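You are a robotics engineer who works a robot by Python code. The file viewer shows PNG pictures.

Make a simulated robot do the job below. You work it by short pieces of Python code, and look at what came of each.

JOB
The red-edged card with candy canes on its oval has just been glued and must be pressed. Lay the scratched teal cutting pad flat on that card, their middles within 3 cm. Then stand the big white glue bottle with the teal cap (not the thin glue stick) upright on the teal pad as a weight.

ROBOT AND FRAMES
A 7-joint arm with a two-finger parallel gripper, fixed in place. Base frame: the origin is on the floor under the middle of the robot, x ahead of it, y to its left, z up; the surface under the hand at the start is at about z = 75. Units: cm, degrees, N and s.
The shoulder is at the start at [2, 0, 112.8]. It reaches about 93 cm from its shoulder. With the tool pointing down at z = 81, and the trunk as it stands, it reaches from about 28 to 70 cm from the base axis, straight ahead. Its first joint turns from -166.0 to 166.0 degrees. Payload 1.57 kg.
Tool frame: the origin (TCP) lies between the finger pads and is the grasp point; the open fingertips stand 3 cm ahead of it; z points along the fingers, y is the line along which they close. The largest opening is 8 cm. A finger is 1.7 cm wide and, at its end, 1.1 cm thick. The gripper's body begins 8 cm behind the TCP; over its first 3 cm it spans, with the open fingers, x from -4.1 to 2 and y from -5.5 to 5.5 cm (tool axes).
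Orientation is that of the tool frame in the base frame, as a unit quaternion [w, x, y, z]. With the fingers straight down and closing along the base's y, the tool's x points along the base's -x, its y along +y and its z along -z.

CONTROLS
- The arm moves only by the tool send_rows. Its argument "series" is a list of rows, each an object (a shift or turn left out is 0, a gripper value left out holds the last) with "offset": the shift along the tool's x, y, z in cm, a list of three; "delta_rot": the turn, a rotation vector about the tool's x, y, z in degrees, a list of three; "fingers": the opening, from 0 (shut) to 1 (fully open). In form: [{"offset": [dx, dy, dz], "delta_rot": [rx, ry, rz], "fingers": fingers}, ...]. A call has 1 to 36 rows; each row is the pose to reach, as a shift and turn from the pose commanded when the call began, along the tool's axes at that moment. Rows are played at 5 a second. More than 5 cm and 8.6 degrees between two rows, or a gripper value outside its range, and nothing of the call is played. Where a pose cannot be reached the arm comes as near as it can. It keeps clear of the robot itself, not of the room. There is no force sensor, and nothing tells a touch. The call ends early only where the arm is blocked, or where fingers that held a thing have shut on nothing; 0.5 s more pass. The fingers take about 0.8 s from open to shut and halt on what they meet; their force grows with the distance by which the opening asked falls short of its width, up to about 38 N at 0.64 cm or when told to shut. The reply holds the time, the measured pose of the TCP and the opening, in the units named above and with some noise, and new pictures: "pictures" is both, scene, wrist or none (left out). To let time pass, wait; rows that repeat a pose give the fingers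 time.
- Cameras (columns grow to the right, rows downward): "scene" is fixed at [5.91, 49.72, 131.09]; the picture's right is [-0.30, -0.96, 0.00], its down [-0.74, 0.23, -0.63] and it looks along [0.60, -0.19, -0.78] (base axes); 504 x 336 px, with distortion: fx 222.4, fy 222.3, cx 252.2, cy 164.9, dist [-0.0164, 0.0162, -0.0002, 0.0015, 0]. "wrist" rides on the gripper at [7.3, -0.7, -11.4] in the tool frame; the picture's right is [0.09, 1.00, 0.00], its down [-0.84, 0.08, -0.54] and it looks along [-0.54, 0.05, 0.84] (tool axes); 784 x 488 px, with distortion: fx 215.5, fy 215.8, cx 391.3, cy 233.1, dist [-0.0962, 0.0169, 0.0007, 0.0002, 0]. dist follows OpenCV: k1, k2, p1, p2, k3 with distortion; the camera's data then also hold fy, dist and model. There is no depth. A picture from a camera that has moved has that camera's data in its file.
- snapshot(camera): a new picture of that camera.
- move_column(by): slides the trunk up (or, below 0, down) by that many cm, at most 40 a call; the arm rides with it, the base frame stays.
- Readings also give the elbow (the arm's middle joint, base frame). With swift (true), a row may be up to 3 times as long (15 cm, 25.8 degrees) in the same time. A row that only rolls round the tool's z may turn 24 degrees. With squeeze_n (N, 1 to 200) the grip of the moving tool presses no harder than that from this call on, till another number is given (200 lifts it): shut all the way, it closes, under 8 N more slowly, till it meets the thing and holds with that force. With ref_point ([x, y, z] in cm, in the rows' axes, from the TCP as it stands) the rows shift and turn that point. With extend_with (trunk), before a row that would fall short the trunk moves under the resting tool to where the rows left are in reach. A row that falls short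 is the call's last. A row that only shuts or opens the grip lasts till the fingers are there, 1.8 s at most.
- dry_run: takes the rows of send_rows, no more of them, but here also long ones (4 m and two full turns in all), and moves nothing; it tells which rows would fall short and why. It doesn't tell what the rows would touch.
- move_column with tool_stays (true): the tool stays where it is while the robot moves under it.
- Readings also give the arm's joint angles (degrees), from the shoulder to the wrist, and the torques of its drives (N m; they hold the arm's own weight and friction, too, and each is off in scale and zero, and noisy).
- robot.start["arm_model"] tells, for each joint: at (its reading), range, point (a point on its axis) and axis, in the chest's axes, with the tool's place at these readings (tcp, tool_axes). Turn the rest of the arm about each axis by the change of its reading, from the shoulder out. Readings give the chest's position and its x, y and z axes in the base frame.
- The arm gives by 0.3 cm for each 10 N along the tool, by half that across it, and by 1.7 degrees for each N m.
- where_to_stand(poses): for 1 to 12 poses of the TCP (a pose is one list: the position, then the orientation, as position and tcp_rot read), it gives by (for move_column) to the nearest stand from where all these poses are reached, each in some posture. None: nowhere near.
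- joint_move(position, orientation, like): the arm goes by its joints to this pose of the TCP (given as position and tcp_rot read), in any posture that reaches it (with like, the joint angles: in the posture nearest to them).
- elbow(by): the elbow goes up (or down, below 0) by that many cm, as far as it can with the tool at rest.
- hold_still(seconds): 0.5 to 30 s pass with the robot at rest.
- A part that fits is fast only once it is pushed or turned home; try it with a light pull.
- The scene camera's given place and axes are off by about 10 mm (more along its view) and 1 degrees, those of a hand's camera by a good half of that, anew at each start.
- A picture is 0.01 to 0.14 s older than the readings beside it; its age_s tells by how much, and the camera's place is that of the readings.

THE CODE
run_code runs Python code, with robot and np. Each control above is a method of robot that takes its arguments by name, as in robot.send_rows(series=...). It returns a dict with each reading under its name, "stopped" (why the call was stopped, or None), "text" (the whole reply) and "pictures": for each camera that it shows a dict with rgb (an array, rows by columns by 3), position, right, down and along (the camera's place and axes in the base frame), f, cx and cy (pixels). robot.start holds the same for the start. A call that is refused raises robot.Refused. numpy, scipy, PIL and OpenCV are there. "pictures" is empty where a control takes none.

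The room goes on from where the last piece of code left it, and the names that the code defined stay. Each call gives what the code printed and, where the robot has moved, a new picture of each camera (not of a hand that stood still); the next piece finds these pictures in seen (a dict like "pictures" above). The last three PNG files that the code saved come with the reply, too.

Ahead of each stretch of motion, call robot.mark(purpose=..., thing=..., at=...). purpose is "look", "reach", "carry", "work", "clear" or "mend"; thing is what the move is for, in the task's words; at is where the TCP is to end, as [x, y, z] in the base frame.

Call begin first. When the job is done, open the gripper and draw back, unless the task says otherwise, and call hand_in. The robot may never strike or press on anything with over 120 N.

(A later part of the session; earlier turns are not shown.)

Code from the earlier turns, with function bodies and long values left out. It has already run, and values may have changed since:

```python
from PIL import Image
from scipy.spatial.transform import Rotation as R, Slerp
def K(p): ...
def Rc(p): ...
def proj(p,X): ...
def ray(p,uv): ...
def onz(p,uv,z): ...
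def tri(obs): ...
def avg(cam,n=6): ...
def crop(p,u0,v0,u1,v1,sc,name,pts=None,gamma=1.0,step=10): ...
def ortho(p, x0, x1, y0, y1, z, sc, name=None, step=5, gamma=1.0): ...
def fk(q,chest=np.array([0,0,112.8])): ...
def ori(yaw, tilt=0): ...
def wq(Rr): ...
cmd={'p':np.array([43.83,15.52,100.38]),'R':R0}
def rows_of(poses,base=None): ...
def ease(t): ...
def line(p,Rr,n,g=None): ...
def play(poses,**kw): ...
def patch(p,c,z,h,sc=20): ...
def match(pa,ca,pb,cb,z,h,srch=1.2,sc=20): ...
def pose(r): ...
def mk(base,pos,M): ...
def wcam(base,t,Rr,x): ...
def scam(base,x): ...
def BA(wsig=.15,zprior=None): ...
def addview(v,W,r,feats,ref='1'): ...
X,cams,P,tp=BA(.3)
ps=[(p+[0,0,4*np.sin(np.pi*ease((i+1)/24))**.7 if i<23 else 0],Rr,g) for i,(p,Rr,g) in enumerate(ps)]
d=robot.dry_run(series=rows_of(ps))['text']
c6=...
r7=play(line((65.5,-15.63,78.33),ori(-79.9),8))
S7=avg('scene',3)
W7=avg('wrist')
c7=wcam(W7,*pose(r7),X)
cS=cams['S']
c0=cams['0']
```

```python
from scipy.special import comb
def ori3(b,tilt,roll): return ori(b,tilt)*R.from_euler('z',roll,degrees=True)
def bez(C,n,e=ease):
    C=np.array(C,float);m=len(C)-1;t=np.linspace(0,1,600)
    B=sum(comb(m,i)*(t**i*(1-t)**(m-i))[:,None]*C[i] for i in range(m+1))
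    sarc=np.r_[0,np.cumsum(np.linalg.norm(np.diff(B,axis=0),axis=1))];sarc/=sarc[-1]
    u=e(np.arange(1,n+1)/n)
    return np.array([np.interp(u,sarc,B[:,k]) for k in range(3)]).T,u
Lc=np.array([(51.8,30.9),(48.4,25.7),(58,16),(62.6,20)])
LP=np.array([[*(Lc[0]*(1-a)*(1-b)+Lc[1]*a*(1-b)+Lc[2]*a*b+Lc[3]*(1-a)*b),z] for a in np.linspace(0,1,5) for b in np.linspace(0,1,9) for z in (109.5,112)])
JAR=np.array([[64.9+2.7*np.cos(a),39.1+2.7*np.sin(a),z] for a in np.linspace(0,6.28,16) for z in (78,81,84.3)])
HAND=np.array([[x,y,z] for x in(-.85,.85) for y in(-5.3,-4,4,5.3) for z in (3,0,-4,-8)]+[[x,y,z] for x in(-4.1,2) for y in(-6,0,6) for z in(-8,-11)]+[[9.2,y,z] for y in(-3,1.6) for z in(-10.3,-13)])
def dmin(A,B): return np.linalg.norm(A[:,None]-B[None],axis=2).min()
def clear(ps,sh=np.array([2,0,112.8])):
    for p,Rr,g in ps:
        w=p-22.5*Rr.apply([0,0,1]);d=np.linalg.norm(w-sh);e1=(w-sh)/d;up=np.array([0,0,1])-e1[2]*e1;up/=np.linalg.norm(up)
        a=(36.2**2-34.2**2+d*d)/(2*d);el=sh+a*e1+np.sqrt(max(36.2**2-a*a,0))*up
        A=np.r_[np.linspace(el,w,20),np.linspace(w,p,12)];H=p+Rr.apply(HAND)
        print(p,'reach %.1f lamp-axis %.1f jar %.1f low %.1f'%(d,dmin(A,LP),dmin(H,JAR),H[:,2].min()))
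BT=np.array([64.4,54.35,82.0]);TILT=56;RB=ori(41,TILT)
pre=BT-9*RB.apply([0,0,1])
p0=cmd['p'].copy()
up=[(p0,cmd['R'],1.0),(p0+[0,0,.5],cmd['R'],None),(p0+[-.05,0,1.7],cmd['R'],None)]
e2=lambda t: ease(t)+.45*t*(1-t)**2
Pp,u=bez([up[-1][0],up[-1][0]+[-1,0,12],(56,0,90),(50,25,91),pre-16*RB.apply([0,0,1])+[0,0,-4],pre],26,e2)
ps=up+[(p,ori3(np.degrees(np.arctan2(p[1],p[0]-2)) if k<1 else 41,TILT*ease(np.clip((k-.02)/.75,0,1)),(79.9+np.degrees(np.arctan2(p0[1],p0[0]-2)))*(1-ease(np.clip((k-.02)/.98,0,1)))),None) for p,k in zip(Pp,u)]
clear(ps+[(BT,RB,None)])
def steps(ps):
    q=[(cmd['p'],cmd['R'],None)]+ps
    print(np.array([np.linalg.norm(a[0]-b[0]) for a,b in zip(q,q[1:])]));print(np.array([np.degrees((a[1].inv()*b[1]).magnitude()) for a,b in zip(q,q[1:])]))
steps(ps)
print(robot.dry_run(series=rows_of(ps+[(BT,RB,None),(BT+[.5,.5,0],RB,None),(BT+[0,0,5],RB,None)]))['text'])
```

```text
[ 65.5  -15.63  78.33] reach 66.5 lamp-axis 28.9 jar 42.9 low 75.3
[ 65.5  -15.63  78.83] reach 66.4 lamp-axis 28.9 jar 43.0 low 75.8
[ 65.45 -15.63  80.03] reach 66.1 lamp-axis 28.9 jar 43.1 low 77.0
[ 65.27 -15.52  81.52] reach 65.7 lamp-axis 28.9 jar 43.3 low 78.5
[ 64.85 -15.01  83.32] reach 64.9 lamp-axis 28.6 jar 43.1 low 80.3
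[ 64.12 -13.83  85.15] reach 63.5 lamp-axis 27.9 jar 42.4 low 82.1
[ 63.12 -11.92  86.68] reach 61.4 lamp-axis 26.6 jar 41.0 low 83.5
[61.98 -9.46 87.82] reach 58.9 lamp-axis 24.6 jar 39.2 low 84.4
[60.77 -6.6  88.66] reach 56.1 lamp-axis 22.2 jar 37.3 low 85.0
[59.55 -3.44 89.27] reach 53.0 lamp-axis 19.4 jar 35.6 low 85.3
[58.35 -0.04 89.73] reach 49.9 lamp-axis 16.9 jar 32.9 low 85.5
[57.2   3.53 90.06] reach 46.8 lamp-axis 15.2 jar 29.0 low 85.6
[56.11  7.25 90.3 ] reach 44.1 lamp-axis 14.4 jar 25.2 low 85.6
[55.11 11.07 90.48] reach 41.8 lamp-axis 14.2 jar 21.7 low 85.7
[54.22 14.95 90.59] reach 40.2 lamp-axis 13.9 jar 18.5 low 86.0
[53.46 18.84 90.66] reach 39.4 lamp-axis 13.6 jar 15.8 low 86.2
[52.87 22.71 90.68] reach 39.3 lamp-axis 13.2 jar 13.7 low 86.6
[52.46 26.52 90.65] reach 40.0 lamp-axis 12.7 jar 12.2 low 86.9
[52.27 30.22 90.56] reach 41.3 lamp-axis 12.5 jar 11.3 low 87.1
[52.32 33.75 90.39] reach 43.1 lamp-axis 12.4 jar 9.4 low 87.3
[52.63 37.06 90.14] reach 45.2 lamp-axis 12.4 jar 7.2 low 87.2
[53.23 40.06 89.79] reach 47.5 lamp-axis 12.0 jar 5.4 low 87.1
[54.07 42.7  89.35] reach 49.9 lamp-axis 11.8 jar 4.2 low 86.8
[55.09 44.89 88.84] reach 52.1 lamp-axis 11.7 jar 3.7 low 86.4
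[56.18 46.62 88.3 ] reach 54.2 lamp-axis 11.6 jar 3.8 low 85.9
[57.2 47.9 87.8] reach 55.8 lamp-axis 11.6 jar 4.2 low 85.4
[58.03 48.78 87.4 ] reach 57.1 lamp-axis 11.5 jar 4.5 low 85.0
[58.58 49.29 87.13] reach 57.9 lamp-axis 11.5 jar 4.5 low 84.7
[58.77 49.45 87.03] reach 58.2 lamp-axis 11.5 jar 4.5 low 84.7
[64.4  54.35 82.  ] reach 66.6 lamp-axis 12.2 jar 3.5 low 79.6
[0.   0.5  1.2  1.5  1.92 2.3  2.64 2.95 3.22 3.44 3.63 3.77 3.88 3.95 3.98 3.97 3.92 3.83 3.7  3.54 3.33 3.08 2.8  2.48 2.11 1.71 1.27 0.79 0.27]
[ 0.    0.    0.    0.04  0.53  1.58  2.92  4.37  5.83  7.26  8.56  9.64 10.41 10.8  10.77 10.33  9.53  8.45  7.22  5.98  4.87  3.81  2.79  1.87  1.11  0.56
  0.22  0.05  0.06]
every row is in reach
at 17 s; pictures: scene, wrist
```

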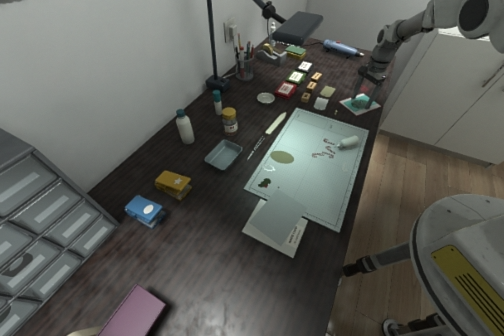

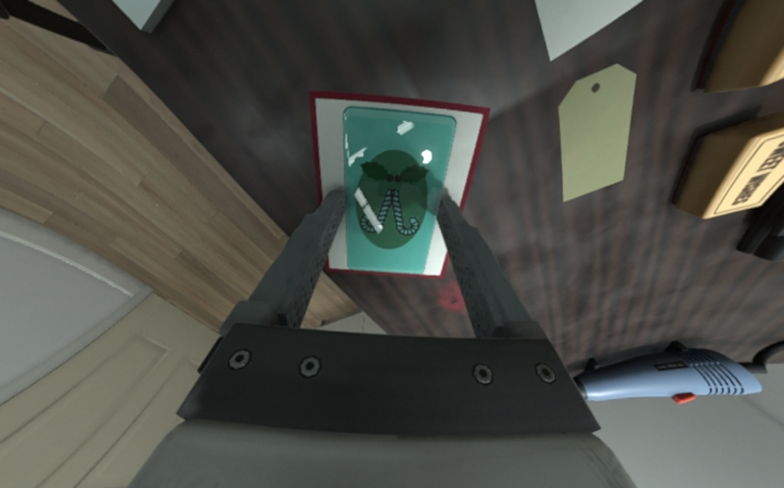

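```python
robot.mark(purpose='clear',thing='teal cutting pad',at=[65.3,-15.55,81.5])
r8=play([(p0,cmd['R'],1.0)]+[(p0+d,cmd['R'],None) for d in np.array([[0,0,.4],[0,0,1.3],[-.08,.03,2.4],[-.2,.08,3.2]])])
W8=avg('wrist',3);c8=wcam(W8,*pose(r8),X)
ortho(c8,54,78,-28,-3,75.45,40,'oW.png',gamma=.8,step=2)
p1=cmd['p'].copy()
e3=lambda t: .7*ease(t)+.3*t
Pp,u=bez([p1,p1+[-2,1,9],(56,0,90),(49,25,91),pre-16*RB.apply([0,0,1])+[0,0,-4],pre],27,e3)
b0=np.degrees(np.arctan2(p1[1],p1[0]-2))
ps=[(p,ori3(np.degrees(np.arctan2(p[1],p[0]-2)) if k<.9999 else 41,TILT*(1-(1-k)**1.8),(79.9+b0)*(1-k)),None) for p,k in zip(Pp,u)]
clear(ps);steps(ps)
print(robot.dry_run(series=rows_of(ps+[(BT,RB,None),(BT+[0,0,5],RB,None)]))['text'])
```

```text
cmd [ 65.3  -15.55  81.53] None
clock: 18.2
position: [65.55, -15.61, 81.62]
tcp_rot: [0.0, 0.642, 0.766, 0.002]
gripper_width: 7.99
joint angles: [7.3, 73.2, -15.3, 52.0, 17.6, 56.6, 58.3]
joint torques: [-0.03, -19.81, -1.72, -6.09, 0.03, 0.03, 0.0]
elbow: [37.08, -5.4, 120.33]
joints allow a turn about the tool's z of: [130.0, -260.0]
trunk travel left (down, up): [-30.8, 17.2]
chest position: [-0.03, 0.02, 112.78]
chest axes: [[1.0, 0.0, 0.0001], [0.0, 1.0, 0.0], [-0.0001, 0.0, 1.0]]
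[ 65.05 -15.37  82.49] reach 64.8 lamp-axis 28.8 jar 43.2 low 79.4
[ 64.61 -14.88  83.72] reach 63.4 lamp-axis 28.6 jar 42.9 low 80.4
[ 63.93 -13.91  85.01] reach 61.5 lamp-axis 28.0 jar 42.3 low 81.5
[ 63.08 -12.42  86.17] reach 59.2 lamp-axis 26.9 jar 41.2 low 82.5
[ 62.1  -10.48  87.14] reach 56.7 lamp-axis 25.4 jar 39.9 low 83.2
[61.05 -8.19 87.91] reach 54.0 lamp-axis 23.6 jar 38.5 low 83.8
[59.97 -5.6  88.53] reach 51.3 lamp-axis 21.5 jar 37.1 low 84.2
[58.88 -2.78 89.03] reach 48.8 lamp-axis 19.6 jar 35.5 low 84.5
[57.81  0.26 89.43] reach 46.4 lamp-axis 18.0 jar 32.3 low 84.8
[56.77  3.46 89.75] reach 44.2 lamp-axis 16.8 jar 28.9 low 85.0
[55.78  6.8  90.01] reach 42.4 lamp-axis 15.9 jar 25.6 low 85.3
[54.86 10.24 90.22] reach 41.0 lamp-axis 15.2 jar 22.5 low 85.5
[54.02 13.75 90.38] reach 40.1 lamp-axis 14.5 jar 19.5 low 85.7
[53.3 17.3 90.5] reach 39.6 lamp-axis 13.7 jar 16.9 low 85.9
[52.7  20.87 90.57] reach 39.7 lamp-axis 12.9 jar 14.7 low 86.2
[52.26 24.41 90.6 ] reach 40.1 lamp-axis 12.0 jar 12.9 low 86.4
[51.99 27.89 90.57] reach 41.1 lamp-axis 11.4 jar 11.9 low 86.5
[51.93 31.27 90.48] reach 42.4 lamp-axis 11.2 jar 11.1 low 86.6
[52.09 34.5  90.32] reach 44.0 lamp-axis 11.3 jar 9.2 low 86.7
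[52.49 37.54 90.08] reach 45.9 lamp-axis 11.7 jar 7.1 low 86.7
[53.13 40.31 89.75] reach 47.9 lamp-axis 11.7 jar 5.4 low 86.6
[53.99 42.77 89.33] reach 50.0 lamp-axis 11.7 jar 4.3 low 86.3
[55.01 44.86 88.85] reach 52.1 lamp-axis 11.6 jar 3.7 low 86.0
[56.1  46.55 88.33] reach 54.1 lamp-axis 11.6 jar 3.8 low 85.6
[57.15 47.86 87.82] reach 55.8 lamp-axis 11.6 jar 4.1 low 85.3
[58.07 48.81 87.38] reach 57.2 lamp-axis 11.5 jar 4.5 low 84.9
[58.77 49.45 87.03] reach 58.2 lamp-axis 11.5 jar 4.5 low 84.7
[1.01 1.4  1.75 2.08 2.37 2.64 2.87 3.07 3.24 3.38 3.49 3.57 3.61 3.63 3.61 3.57 3.49 3.38 3.24 3.07 2.87 2.64 2.37 2.08 1.75 1.4  1.01]
[1.73 2.49 3.29 4.09 4.81 5.45 6.   6.48 6.87 7.17 7.37 7.47 7.45 7.31 7.06 6.7  6.25 5.73 5.16 4.55 3.93 3.32 2.75 2.22 1.76 1.33 0.9 ]
every row is in reach
at 18 s; pictures: scene, wrist, oW.png
```

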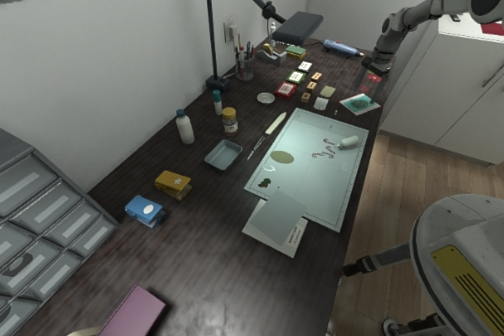

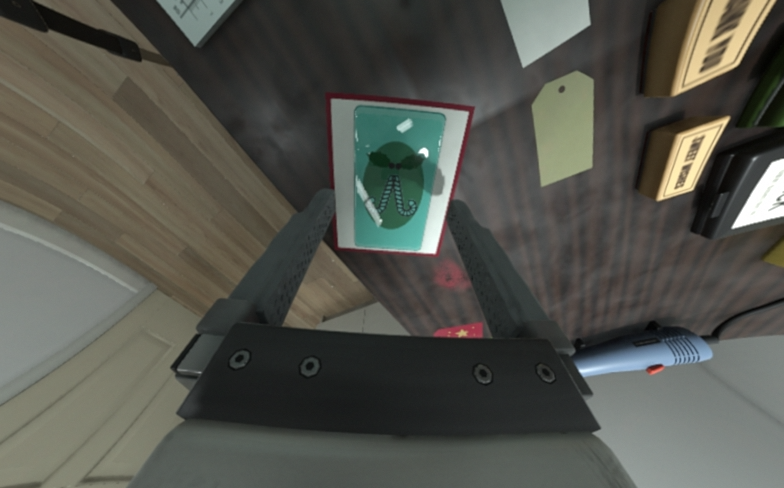

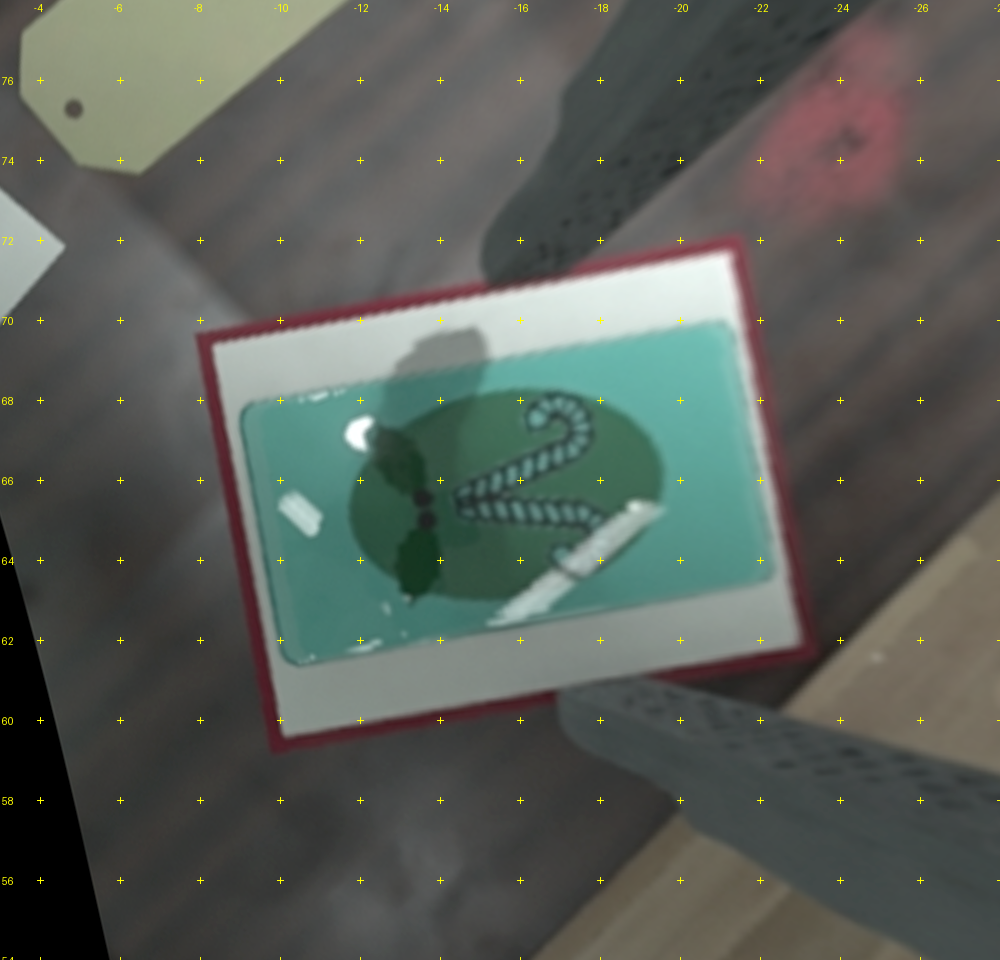

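```python
Pp,u=bez([p1,p1+[-2,1,8],(55,0,88),(48,25,88.5),pre-16*RB.apply([0,0,1])+[0,0,-5.5],pre],27,e3)
ps=[(p,ori3(np.degrees(np.arctan2(p[1],p[0]-2)) if k<.9999 else 41,TILT*(1-(1-k)**2),(79.9+b0)*(1-k)),None) for p,k in zip(Pp,u)]
clear(ps[12:]);steps(ps)
d=robot.dry_run(series=rows_of(ps+[(BT,RB,None),(BT+[0,0,5],RB,None)]))['text'];print(d)
if 'every row is in reach' in d:
    robot.mark(purpose='reach',thing='big white glue bottle with the teal cap',at=BT.tolist())
    r9=play(ps)
    S9=avg('scene',3);W9=avg('wrist');c9=wcam(W9,*pose(r9),X)
    ring=lambda c,r,z:np.array([[c[0]+r*np.cos(a),c[1]+r*np.sin(a),z] for a in np.linspace(0,6.28,24)])
    crop(W9,280,100,510,350,5,'a.png',proj(c9,np.r_[ring(BT,2.15,75.3),ring(BT,2.15,82)]),gamma=.7)
```

```text
[53.36 13.92 88.58] reach 39.2 lamp-axis 16.3 jar 19.2 low 83.9
[52.66 17.45 88.69] reach 38.9 lamp-axis 15.6 jar 16.7 low 84.1
[52.1  20.99 88.77] reach 39.1 lamp-axis 14.8 jar 14.4 low 84.4
[51.71 24.5  88.85] reach 39.7 lamp-axis 14.0 jar 12.6 low 84.6
[51.51 27.96 88.9 ] reach 40.7 lamp-axis 13.3 jar 11.6 low 84.9
[51.51 31.31 88.92] reach 42.1 lamp-axis 13.0 jar 10.8 low 85.1
[51.74 34.52 88.9 ] reach 43.8 lamp-axis 12.9 jar 8.9 low 85.3
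[52.22 37.53 88.82] reach 45.8 lamp-axis 12.7 jar 6.7 low 85.4
[52.93 40.28 88.69] reach 47.9 lamp-axis 12.3 jar 5.0 low 85.5
[53.84 42.72 88.49] reach 50.0 lamp-axis 12.0 jar 4.0 low 85.5
[54.91 44.8  88.22] reach 52.1 lamp-axis 11.9 jar 3.6 low 85.4
[56.03 46.5  87.9 ] reach 54.1 lamp-axis 11.7 jar 3.7 low 85.2
[57.11 47.82 87.58] reach 55.8 lamp-axis 11.6 jar 4.0 low 85.0
[58.05 48.8  87.28] reach 57.2 lamp-axis 11.5 jar 4.5 low 84.8
[58.77 49.45 87.03] reach 58.2 lamp-axis 11.5 jar 4.5 low 84.7
[1.   1.38 1.73 2.06 2.35 2.62 2.85 3.05 3.22 3.35 3.46 3.54 3.58 3.6  3.58 3.54 3.46 3.35 3.21 3.05 2.85 2.61 2.35 2.06 1.74 1.39 1.  ]
[1.86 2.68 3.52 4.31 5.01 5.62 6.14 6.58 6.94 7.21 7.39 7.45 7.4  7.24 6.96 6.58 6.12 5.59 5.02 4.43 3.83 3.25 2.7  2.2  1.74 1.33 0.9 ]
every row is in reach
cmd [58.77 49.45 87.03] None
clock: 24.1
position: [58.94, 49.36, 87.03]
tcp_rot: [0.441, -0.308, 0.827, 0.164]
gripper_width: 7.99
joint angles: [-40.7, 64.4, 0.4, 79.7, 0.8, -20.3, -1.1]
joint torques: [-0.74, -19.86, -0.01, -5.37, 0.14, -0.98, -0.01]
elbow: [27.51, 22.15, 125.24]
joints allow a turn about the tool's z of: [300.0, -300.0]
trunk travel left (down, up): [-30.8, 17.2]
chest position: [-0.03, 0.02, 112.76]
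chest axes: [[1.0, 0.0, 0.0], [0.0, 1.0, 0.0], [0.0, 0.0, 1.0]]
at 24 s; pictures: scene, wrist, a.png
```

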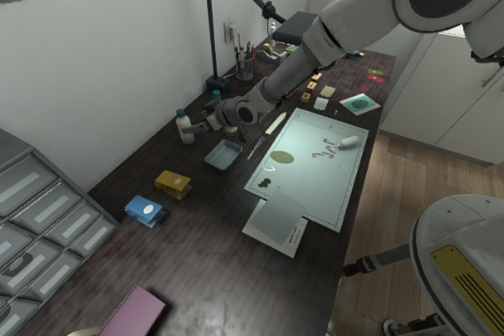

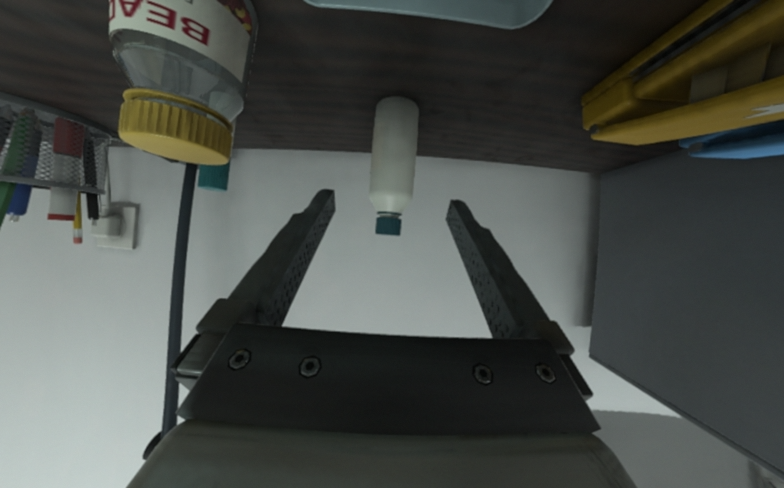

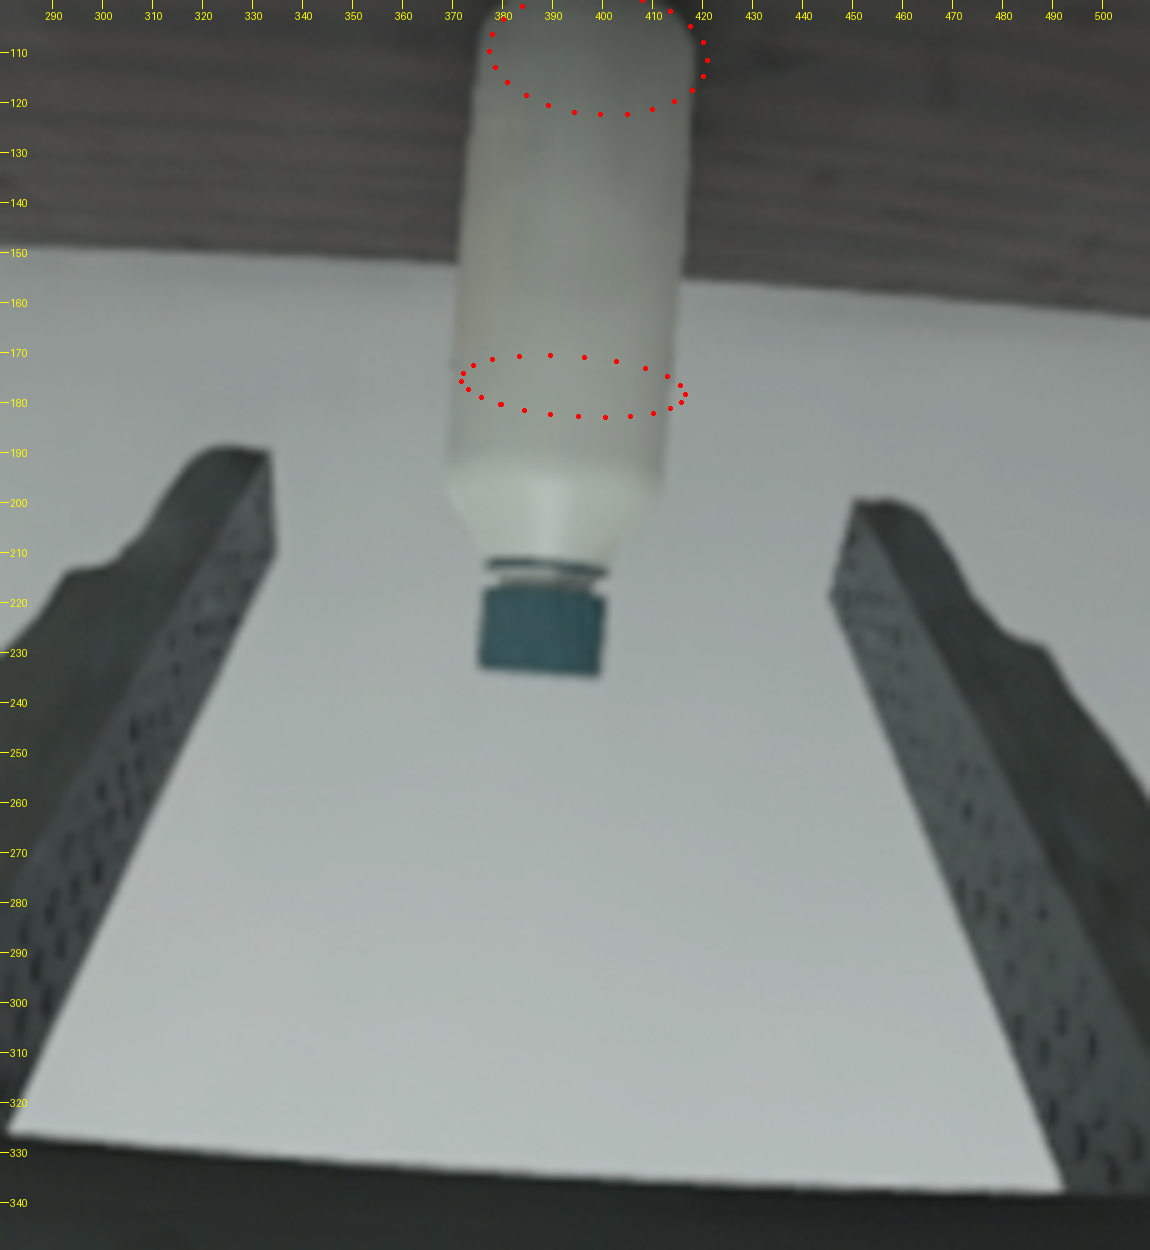

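```python
Xb,e=tri([(cS,(179.7,111.3)),(c0,(590.3,301)),(c9,(387.3,234))]);print(Xb,e)
print(onz(c9,[(397.5,96.5)],75.3))
lat=RB.apply([0,1,0])
G=np.array([64.4,54.35,81.85])-0.24*lat-np.array([.12,-.05,0]);print(G)
robot.mark(purpose='reach',thing='big white glue bottle with the teal cap',at=G.tolist())
r10=play(line(G,RB,9))
S10=avg('scene',3);W10=avg('wrist');c10=wcam(W10,*pose(r10),X)
t10=pose(r10)[0]
crop(W10,280,50,510,320,4,'a.png',proj(c10,np.r_[ring(t10,2.1,75.3),ring(t10,2.1,82)]),gamma=.7)
crop(S10,150,70,270,180,9,'b.png',gamma=.6)
```

```text
[64.41 54.25 87.59] [array([-0.1, -0.1]), array([-1.5, -0.3]), array([1.7, 1.4])]
[[62.85 52.57 75.3 ]]
[64.44 54.22 81.85]
cmd [64.44 54.22 81.85] None
clock: 26.3
position: [64.4, 54.18, 81.81]
tcp_rot: [0.442, -0.307, 0.827, 0.164]
gripper_width: 7.99
joint angles: [-40.9, 82.6, 0.1, 48.4, 1.2, -7.1, -1.2]
joint torques: [-0.13, -21.35, -0.14, -6.27, 0.05, -0.99, -0.02]
elbow: [29.18, 23.83, 114.01]
joints allow a turn about the tool's z of: [310.0, -310.0]
trunk travel left (down, up): [-30.8, 17.2]
chest position: [-0.03, 0.02, 112.76]
chest axes: [[1.0, 0.0, 0.0], [0.0, 1.0, 0.0], [0.0, 0.0, 1.0]]
at 26 s; pictures: scene, wrist, a.png, b.png
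```

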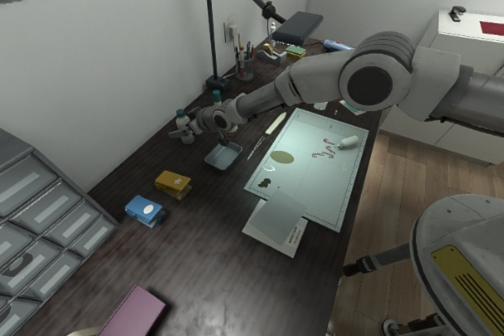

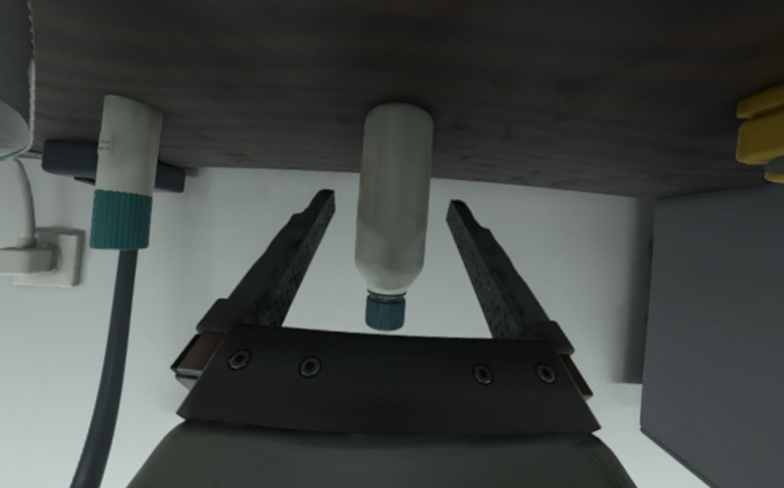

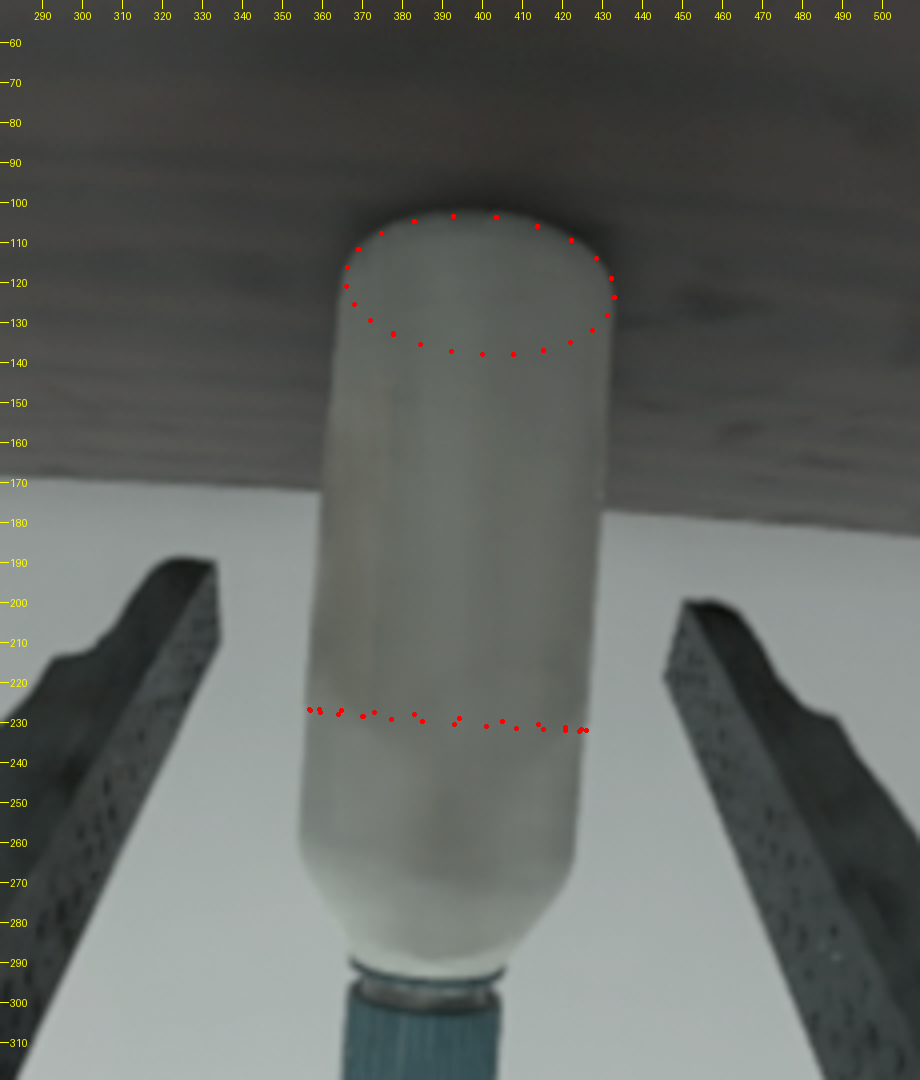

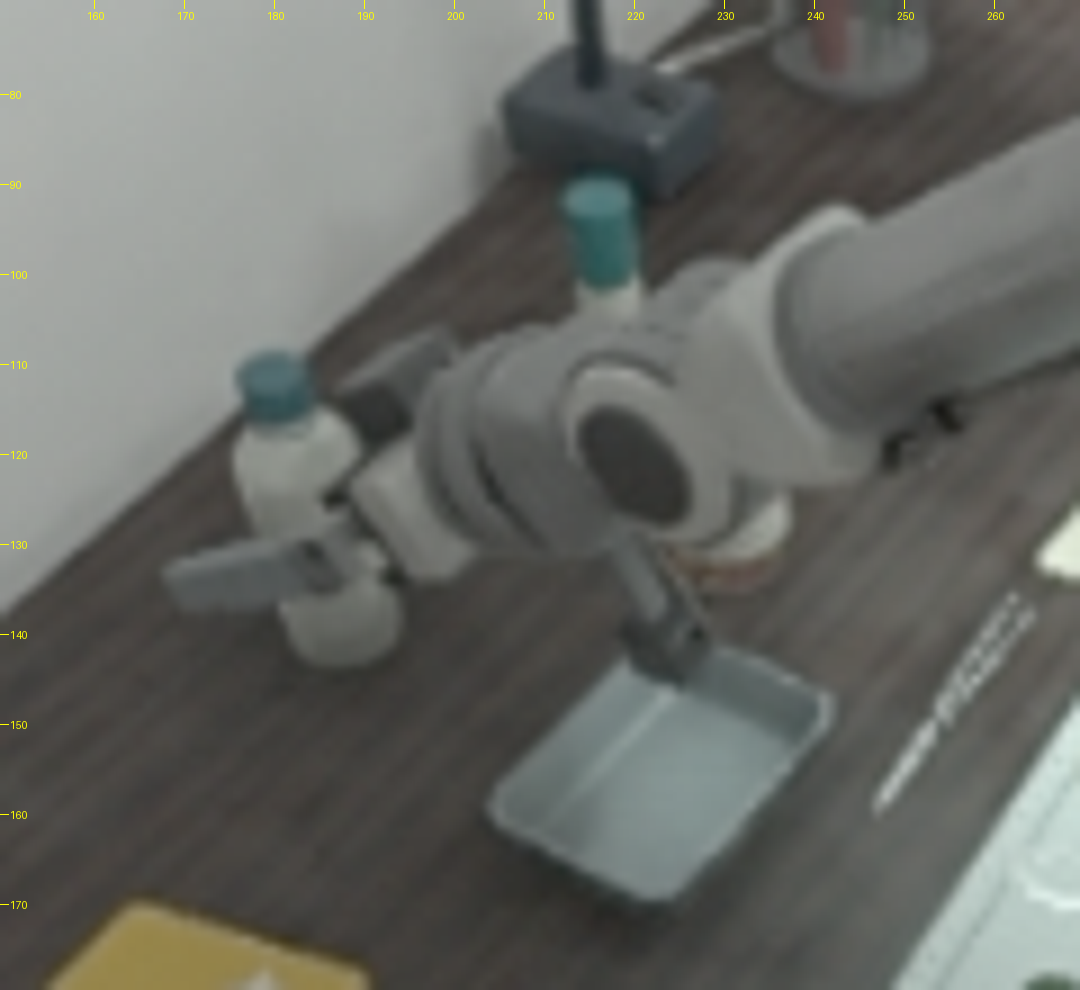

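```python
r11=play([(G,RB,0)],squeeze_n=16)
W11=avg('wrist',3)
PL=np.array([65.55,-15.65,82.25])
if 3.5<r11['gripper_width']<4.7:
    robot.mark(purpose='carry',thing='big white glue bottle with the teal cap',at=PL.tolist())
    rad=np.array([np.cos(np.radians(41)),np.sin(np.radians(41)),0])
    Pp,u=bez([G,G+[0,0,3],G+[0,0,4.3]-1.2*rad],6)
    r12=play([(p,RB,None) for p in Pp])
    W12=avg('wrist',3)
    a=crop(W11,300,80,490,340,4,'a.png',gamma=.7);b=crop(W12,300,80,490,340,4,'a.png',gamma=.7)
    Image.fromarray(np.hstack([a,b])).save('a.png')
```

```text
cmd [64.44 54.22 81.85] None
clock: 28.7
position: [64.54, 54.28, 81.93]
tcp_rot: [0.442, -0.307, 0.827, 0.164]
gripper_width: 4.11
joint angles: [-40.9, 82.5, 0.1, 48.5, 1.2, -7.1, -1.2]
joint torques: [-0.14, -21.19, 0.04, -6.38, 0.05, -0.88, 0.01]
elbow: [29.28, 23.72, 114.15]
joints allow a turn about the tool's z of: [310.0, -310.0]
trunk travel left (down, up): [-30.8, 17.2]
chest position: [-0.03, 0.02, 112.76]
chest axes: [[1.0, 0.0, 0.0], [0.0, 1.0, 0.0], [0.0, 0.0, 1.0]]
cmd [63.53 53.43 86.15] None
clock: 30.3
position: [63.55, 53.37, 86.03]
tcp_rot: [0.442, -0.307, 0.827, 0.164]
gripper_width: 4.08
joint angles: [-40.9, 74.2, 0.2, 58.8, 1.2, -9.1, -1.2]
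joint torques: [-0.08, -21.42, 0.08, -7.07, 0.07, -0.99, -0.01]
elbow: [28.85, 23.11, 119.33]
joints allow a turn about the tool's z of: [310.0, -310.0]
trunk travel left (down, up): [-30.8, 17.2]
chest position: [-0.03, 0.02, 112.76]
chest axes: [[1.0, 0.0, 0.0], [0.0, 1.0, 0.0], [0.0, 0.0, 1.0]]
at 30 s; pictures: scene, wrist, a.png
```

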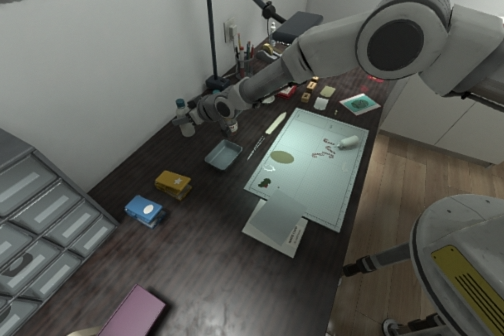

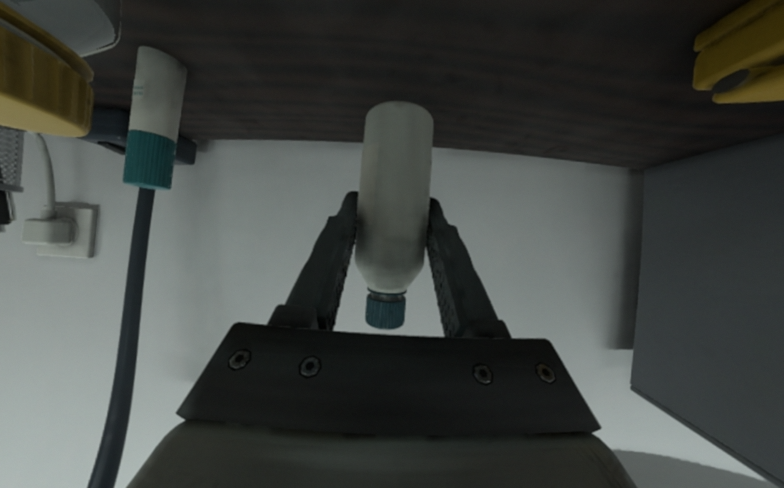

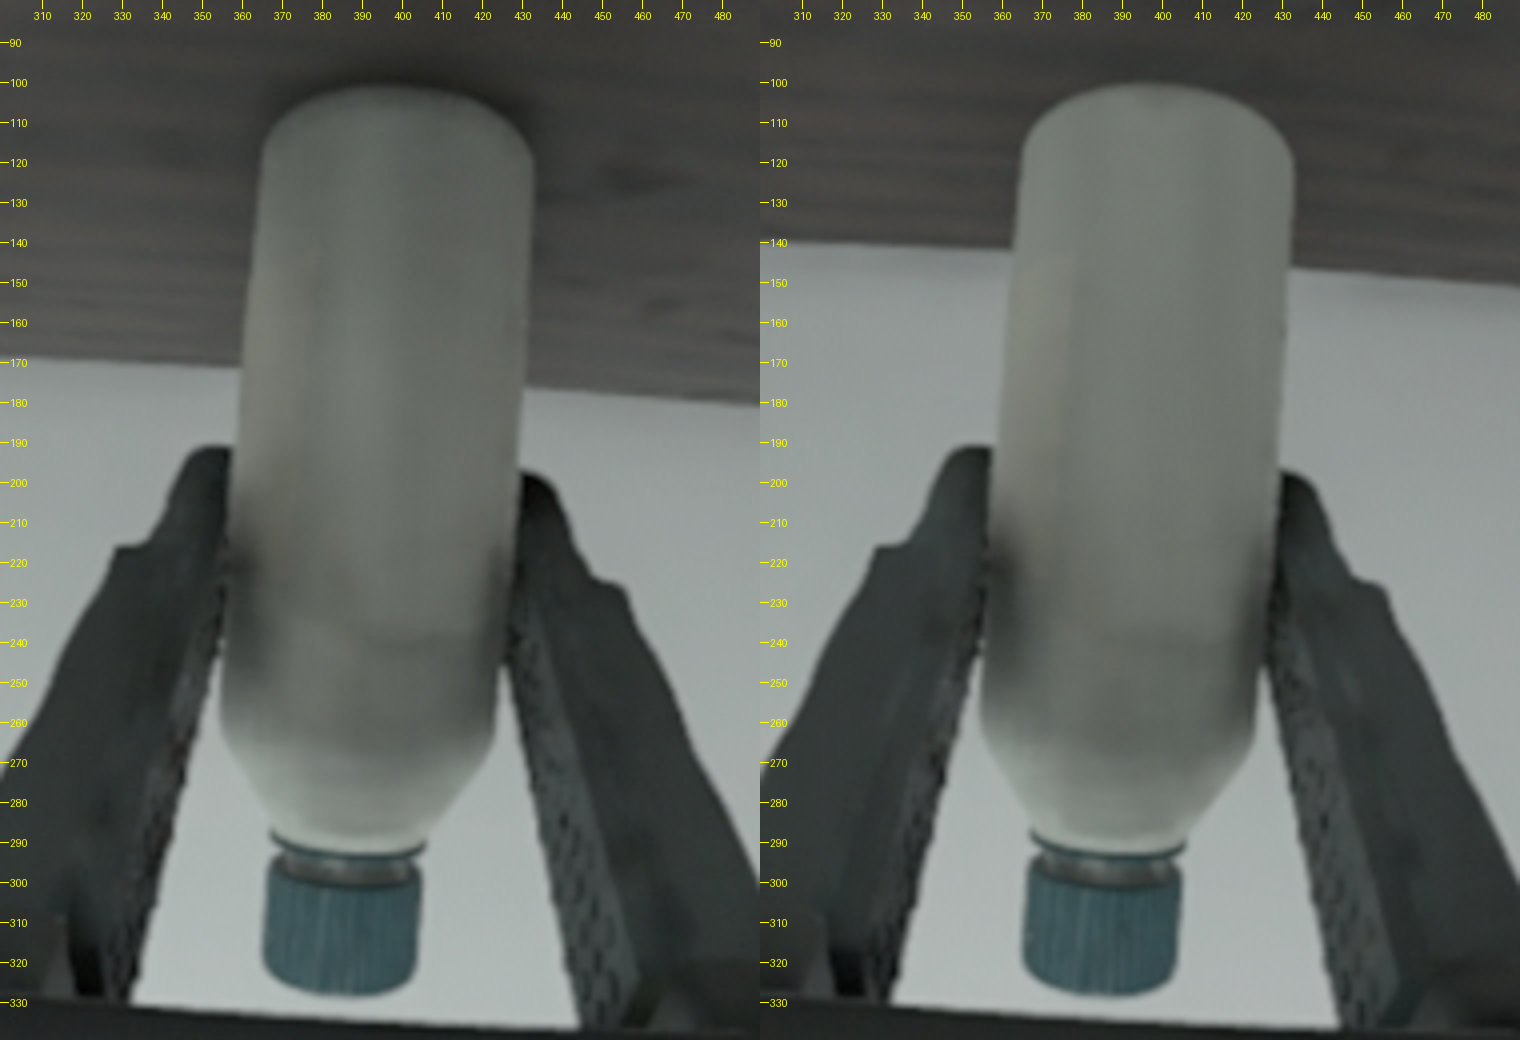

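```python
p2=cmd['p'].copy();AB=np.array([65.55,-15.65,84.3])
Pp,u=bez([p2,p2-17*rad+[0,0,3.5],(42,36,88.5),(56,8,87.5),(64.8,-14,89),AB],32,lambda t:.85*ease(t)+.15*t)
ps=[(p,ori(np.degrees(np.arctan2(p[1],p[0]-2)),TILT),None) for p in Pp]
clear(ps);steps(ps)
print('bottle-jar gap',min(np.linalg.norm(p[:2]-[64.9,39.1]) for p in Pp)-4.8)
print(robot.dry_run(series=rows_of(ps+[(PL,ps[-1][1],None)]))['text'])
```

```text
[63.13 53.08 86.26] reach 63.8 lamp-axis 10.8 jar 5.7 low 83.9
[62.45 52.5  86.43] reach 62.9 lamp-axis 10.9 jar 5.8 low 84.1
[61.53 51.7  86.66] reach 61.7 lamp-axis 10.9 jar 5.6 low 84.3
[60.39 50.68 86.93] reach 60.2 lamp-axis 11.1 jar 5.1 low 84.5
[59.05 49.45 87.21] reach 58.3 lamp-axis 11.3 jar 4.5 low 84.8
[57.58 47.98 87.5 ] reach 56.2 lamp-axis 11.5 jar 4.1 low 85.1
[56.03 46.25 87.78] reach 53.9 lamp-axis 11.7 jar 3.5 low 85.4
[54.51 44.21 88.01] reach 51.5 lamp-axis 12.1 jar 3.6 low 85.6
[53.14 41.83 88.2 ] reach 48.9 lamp-axis 12.6 jar 4.5 low 85.8
[52.06 39.13 88.32] reach 46.4 lamp-axis 13.3 jar 5.8 low 85.9
[51.34 36.16 88.39] reach 44.1 lamp-axis 14.2 jar 7.7 low 86.0
[51.01 33.   88.41] reach 42.1 lamp-axis 14.7 jar 9.9 low 86.0
[51.03 29.73 88.39] reach 40.5 lamp-axis 15.2 jar 11.9 low 86.0
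[51.35 26.39 88.36] reach 39.1 lamp-axis 15.9 jar 12.7 low 86.0
[51.89 23.05 88.31] reach 38.2 lamp-axis 16.9 jar 13.7 low 85.9
[52.62 19.71 88.25] reach 37.6 lamp-axis 17.8 jar 15.3 low 85.9
[53.48 16.4  88.18] reach 37.4 lamp-axis 18.8 jar 17.2 low 85.8
[54.45 13.15 88.1 ] reach 37.4 lamp-axis 19.6 jar 19.5 low 85.7
[55.48  9.97 88.02] reach 37.8 lamp-axis 20.5 jar 22.1 low 85.6
[56.56  6.87 87.93] reach 38.4 lamp-axis 21.3 jar 24.7 low 85.5
[57.65  3.89 87.82] reach 39.1 lamp-axis 22.2 jar 27.5 low 85.4
[58.73  1.03 87.7 ] reach 40.1 lamp-axis 23.3 jar 30.3 low 85.3
[59.8  -1.68 87.56] reach 41.2 lamp-axis 24.4 jar 33.0 low 85.2
[60.82 -4.23 87.39] reach 42.3 lamp-axis 25.6 jar 35.5 low 85.0
[61.78 -6.59 87.18] reach 43.5 lamp-axis 26.6 jar 37.8 low 84.8
[62.66 -8.74 86.94] reach 44.7 lamp-axis 27.3 jar 39.5 low 84.6
[ 63.46 -10.66  86.64] reach 45.8 lamp-axis 28.0 jar 40.9 low 84.3
[ 64.16 -12.33  86.28] reach 46.8 lamp-axis 28.6 jar 42.2 low 83.9
[ 64.73 -13.7   85.85] reach 47.8 lamp-axis 29.2 jar 43.3 low 83.5
[ 65.16 -14.74  85.33] reach 48.5 lamp-axis 29.7 jar 44.1 low 83.0
[ 65.44 -15.39  84.77] reach 49.1 lamp-axis 30.0 jar 44.5 low 82.4
[ 65.55 -15.65  84.3 ] reach 49.4 lamp-axis 30.2 jar 44.7 low 81.9
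[0.55 0.91 1.24 1.55 1.84 2.1  2.34 2.56 2.75 2.91 3.06 3.18 3.27 3.35 3.39 3.42 3.42 3.39 3.35 3.27 3.18 3.06 2.92 2.75 2.56 2.34 2.1  1.84 1.55 1.24 0.9
 0.54]
[0.03 0.   0.   0.01 0.04 0.11 0.24 0.47 0.81 1.27 1.78 2.28 2.73 3.08 3.35 3.52 3.6  3.6  3.52 3.37 3.18 2.96 2.71 2.45 2.18 1.91 1.64 1.38 1.1  0.82 0.5
 0.2 ]
bottle-jar gap 6.5945095276257755
every row is in reach
at 30 s; pictures: scene, wrist
```

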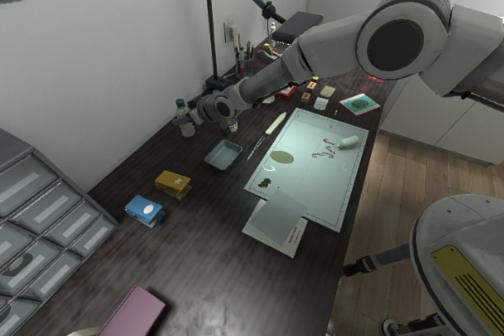

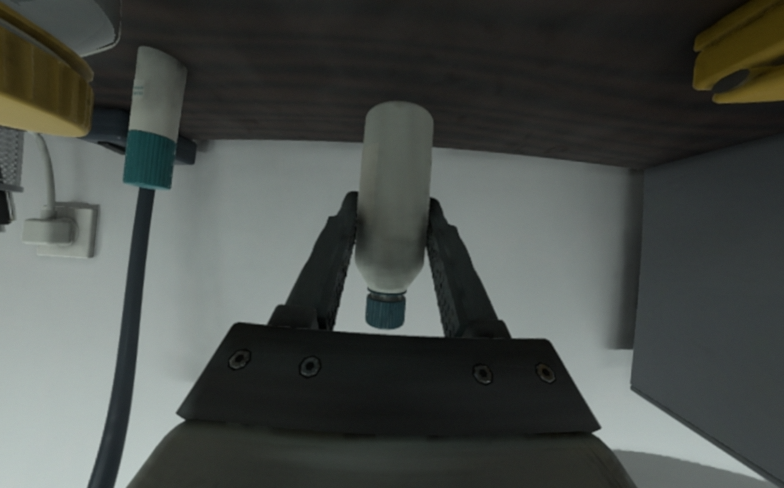

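```python
r13=play(ps)
S13=avg('scene',3);W13=avg('wrist');c13=wcam(W13,*pose(r13),X);t13=pose(r13)[0]
crop(W13,270,40,530,340,4,'a.png',proj(c13,ring(t13,2.1,75.75)),gamma=.7)
ortho(c13,54,78,-28,-3,75.4,40,'oW.png',gamma=.8,step=2)
crop(S13,325,55,400,125,13,'b.png',gamma=.8)
```

```text
cmd [ 65.55 -15.65  84.3 ] None
clock: 37.3
position: [65.73, -15.59, 84.27]
tcp_rot: [0.466, 0.107, 0.877, -0.055]
gripper_width: 4.08
joint angles: [2.1, 61.1, -14.8, 101.6, -5.8, -37.9, 18.0]
joint torques: [-0.38, -17.45, -2.42, -3.92, 0.33, -1.01, -0.07]
elbow: [34.73, -2.18, 127.34]
joints allow a turn about the tool's z of: [290.0, -290.0]
trunk travel left (down, up): [-30.8, 17.2]
chest position: [-0.0, 0.09, 112.89]
chest axes: [[1.0, 0.0, -0.0001], [0.0, 1.0, -0.0001], [0.0001, 0.0001, 1.0]]
at 37 s; pictures: scene, wrist, a.png, oW.png, b.png
```

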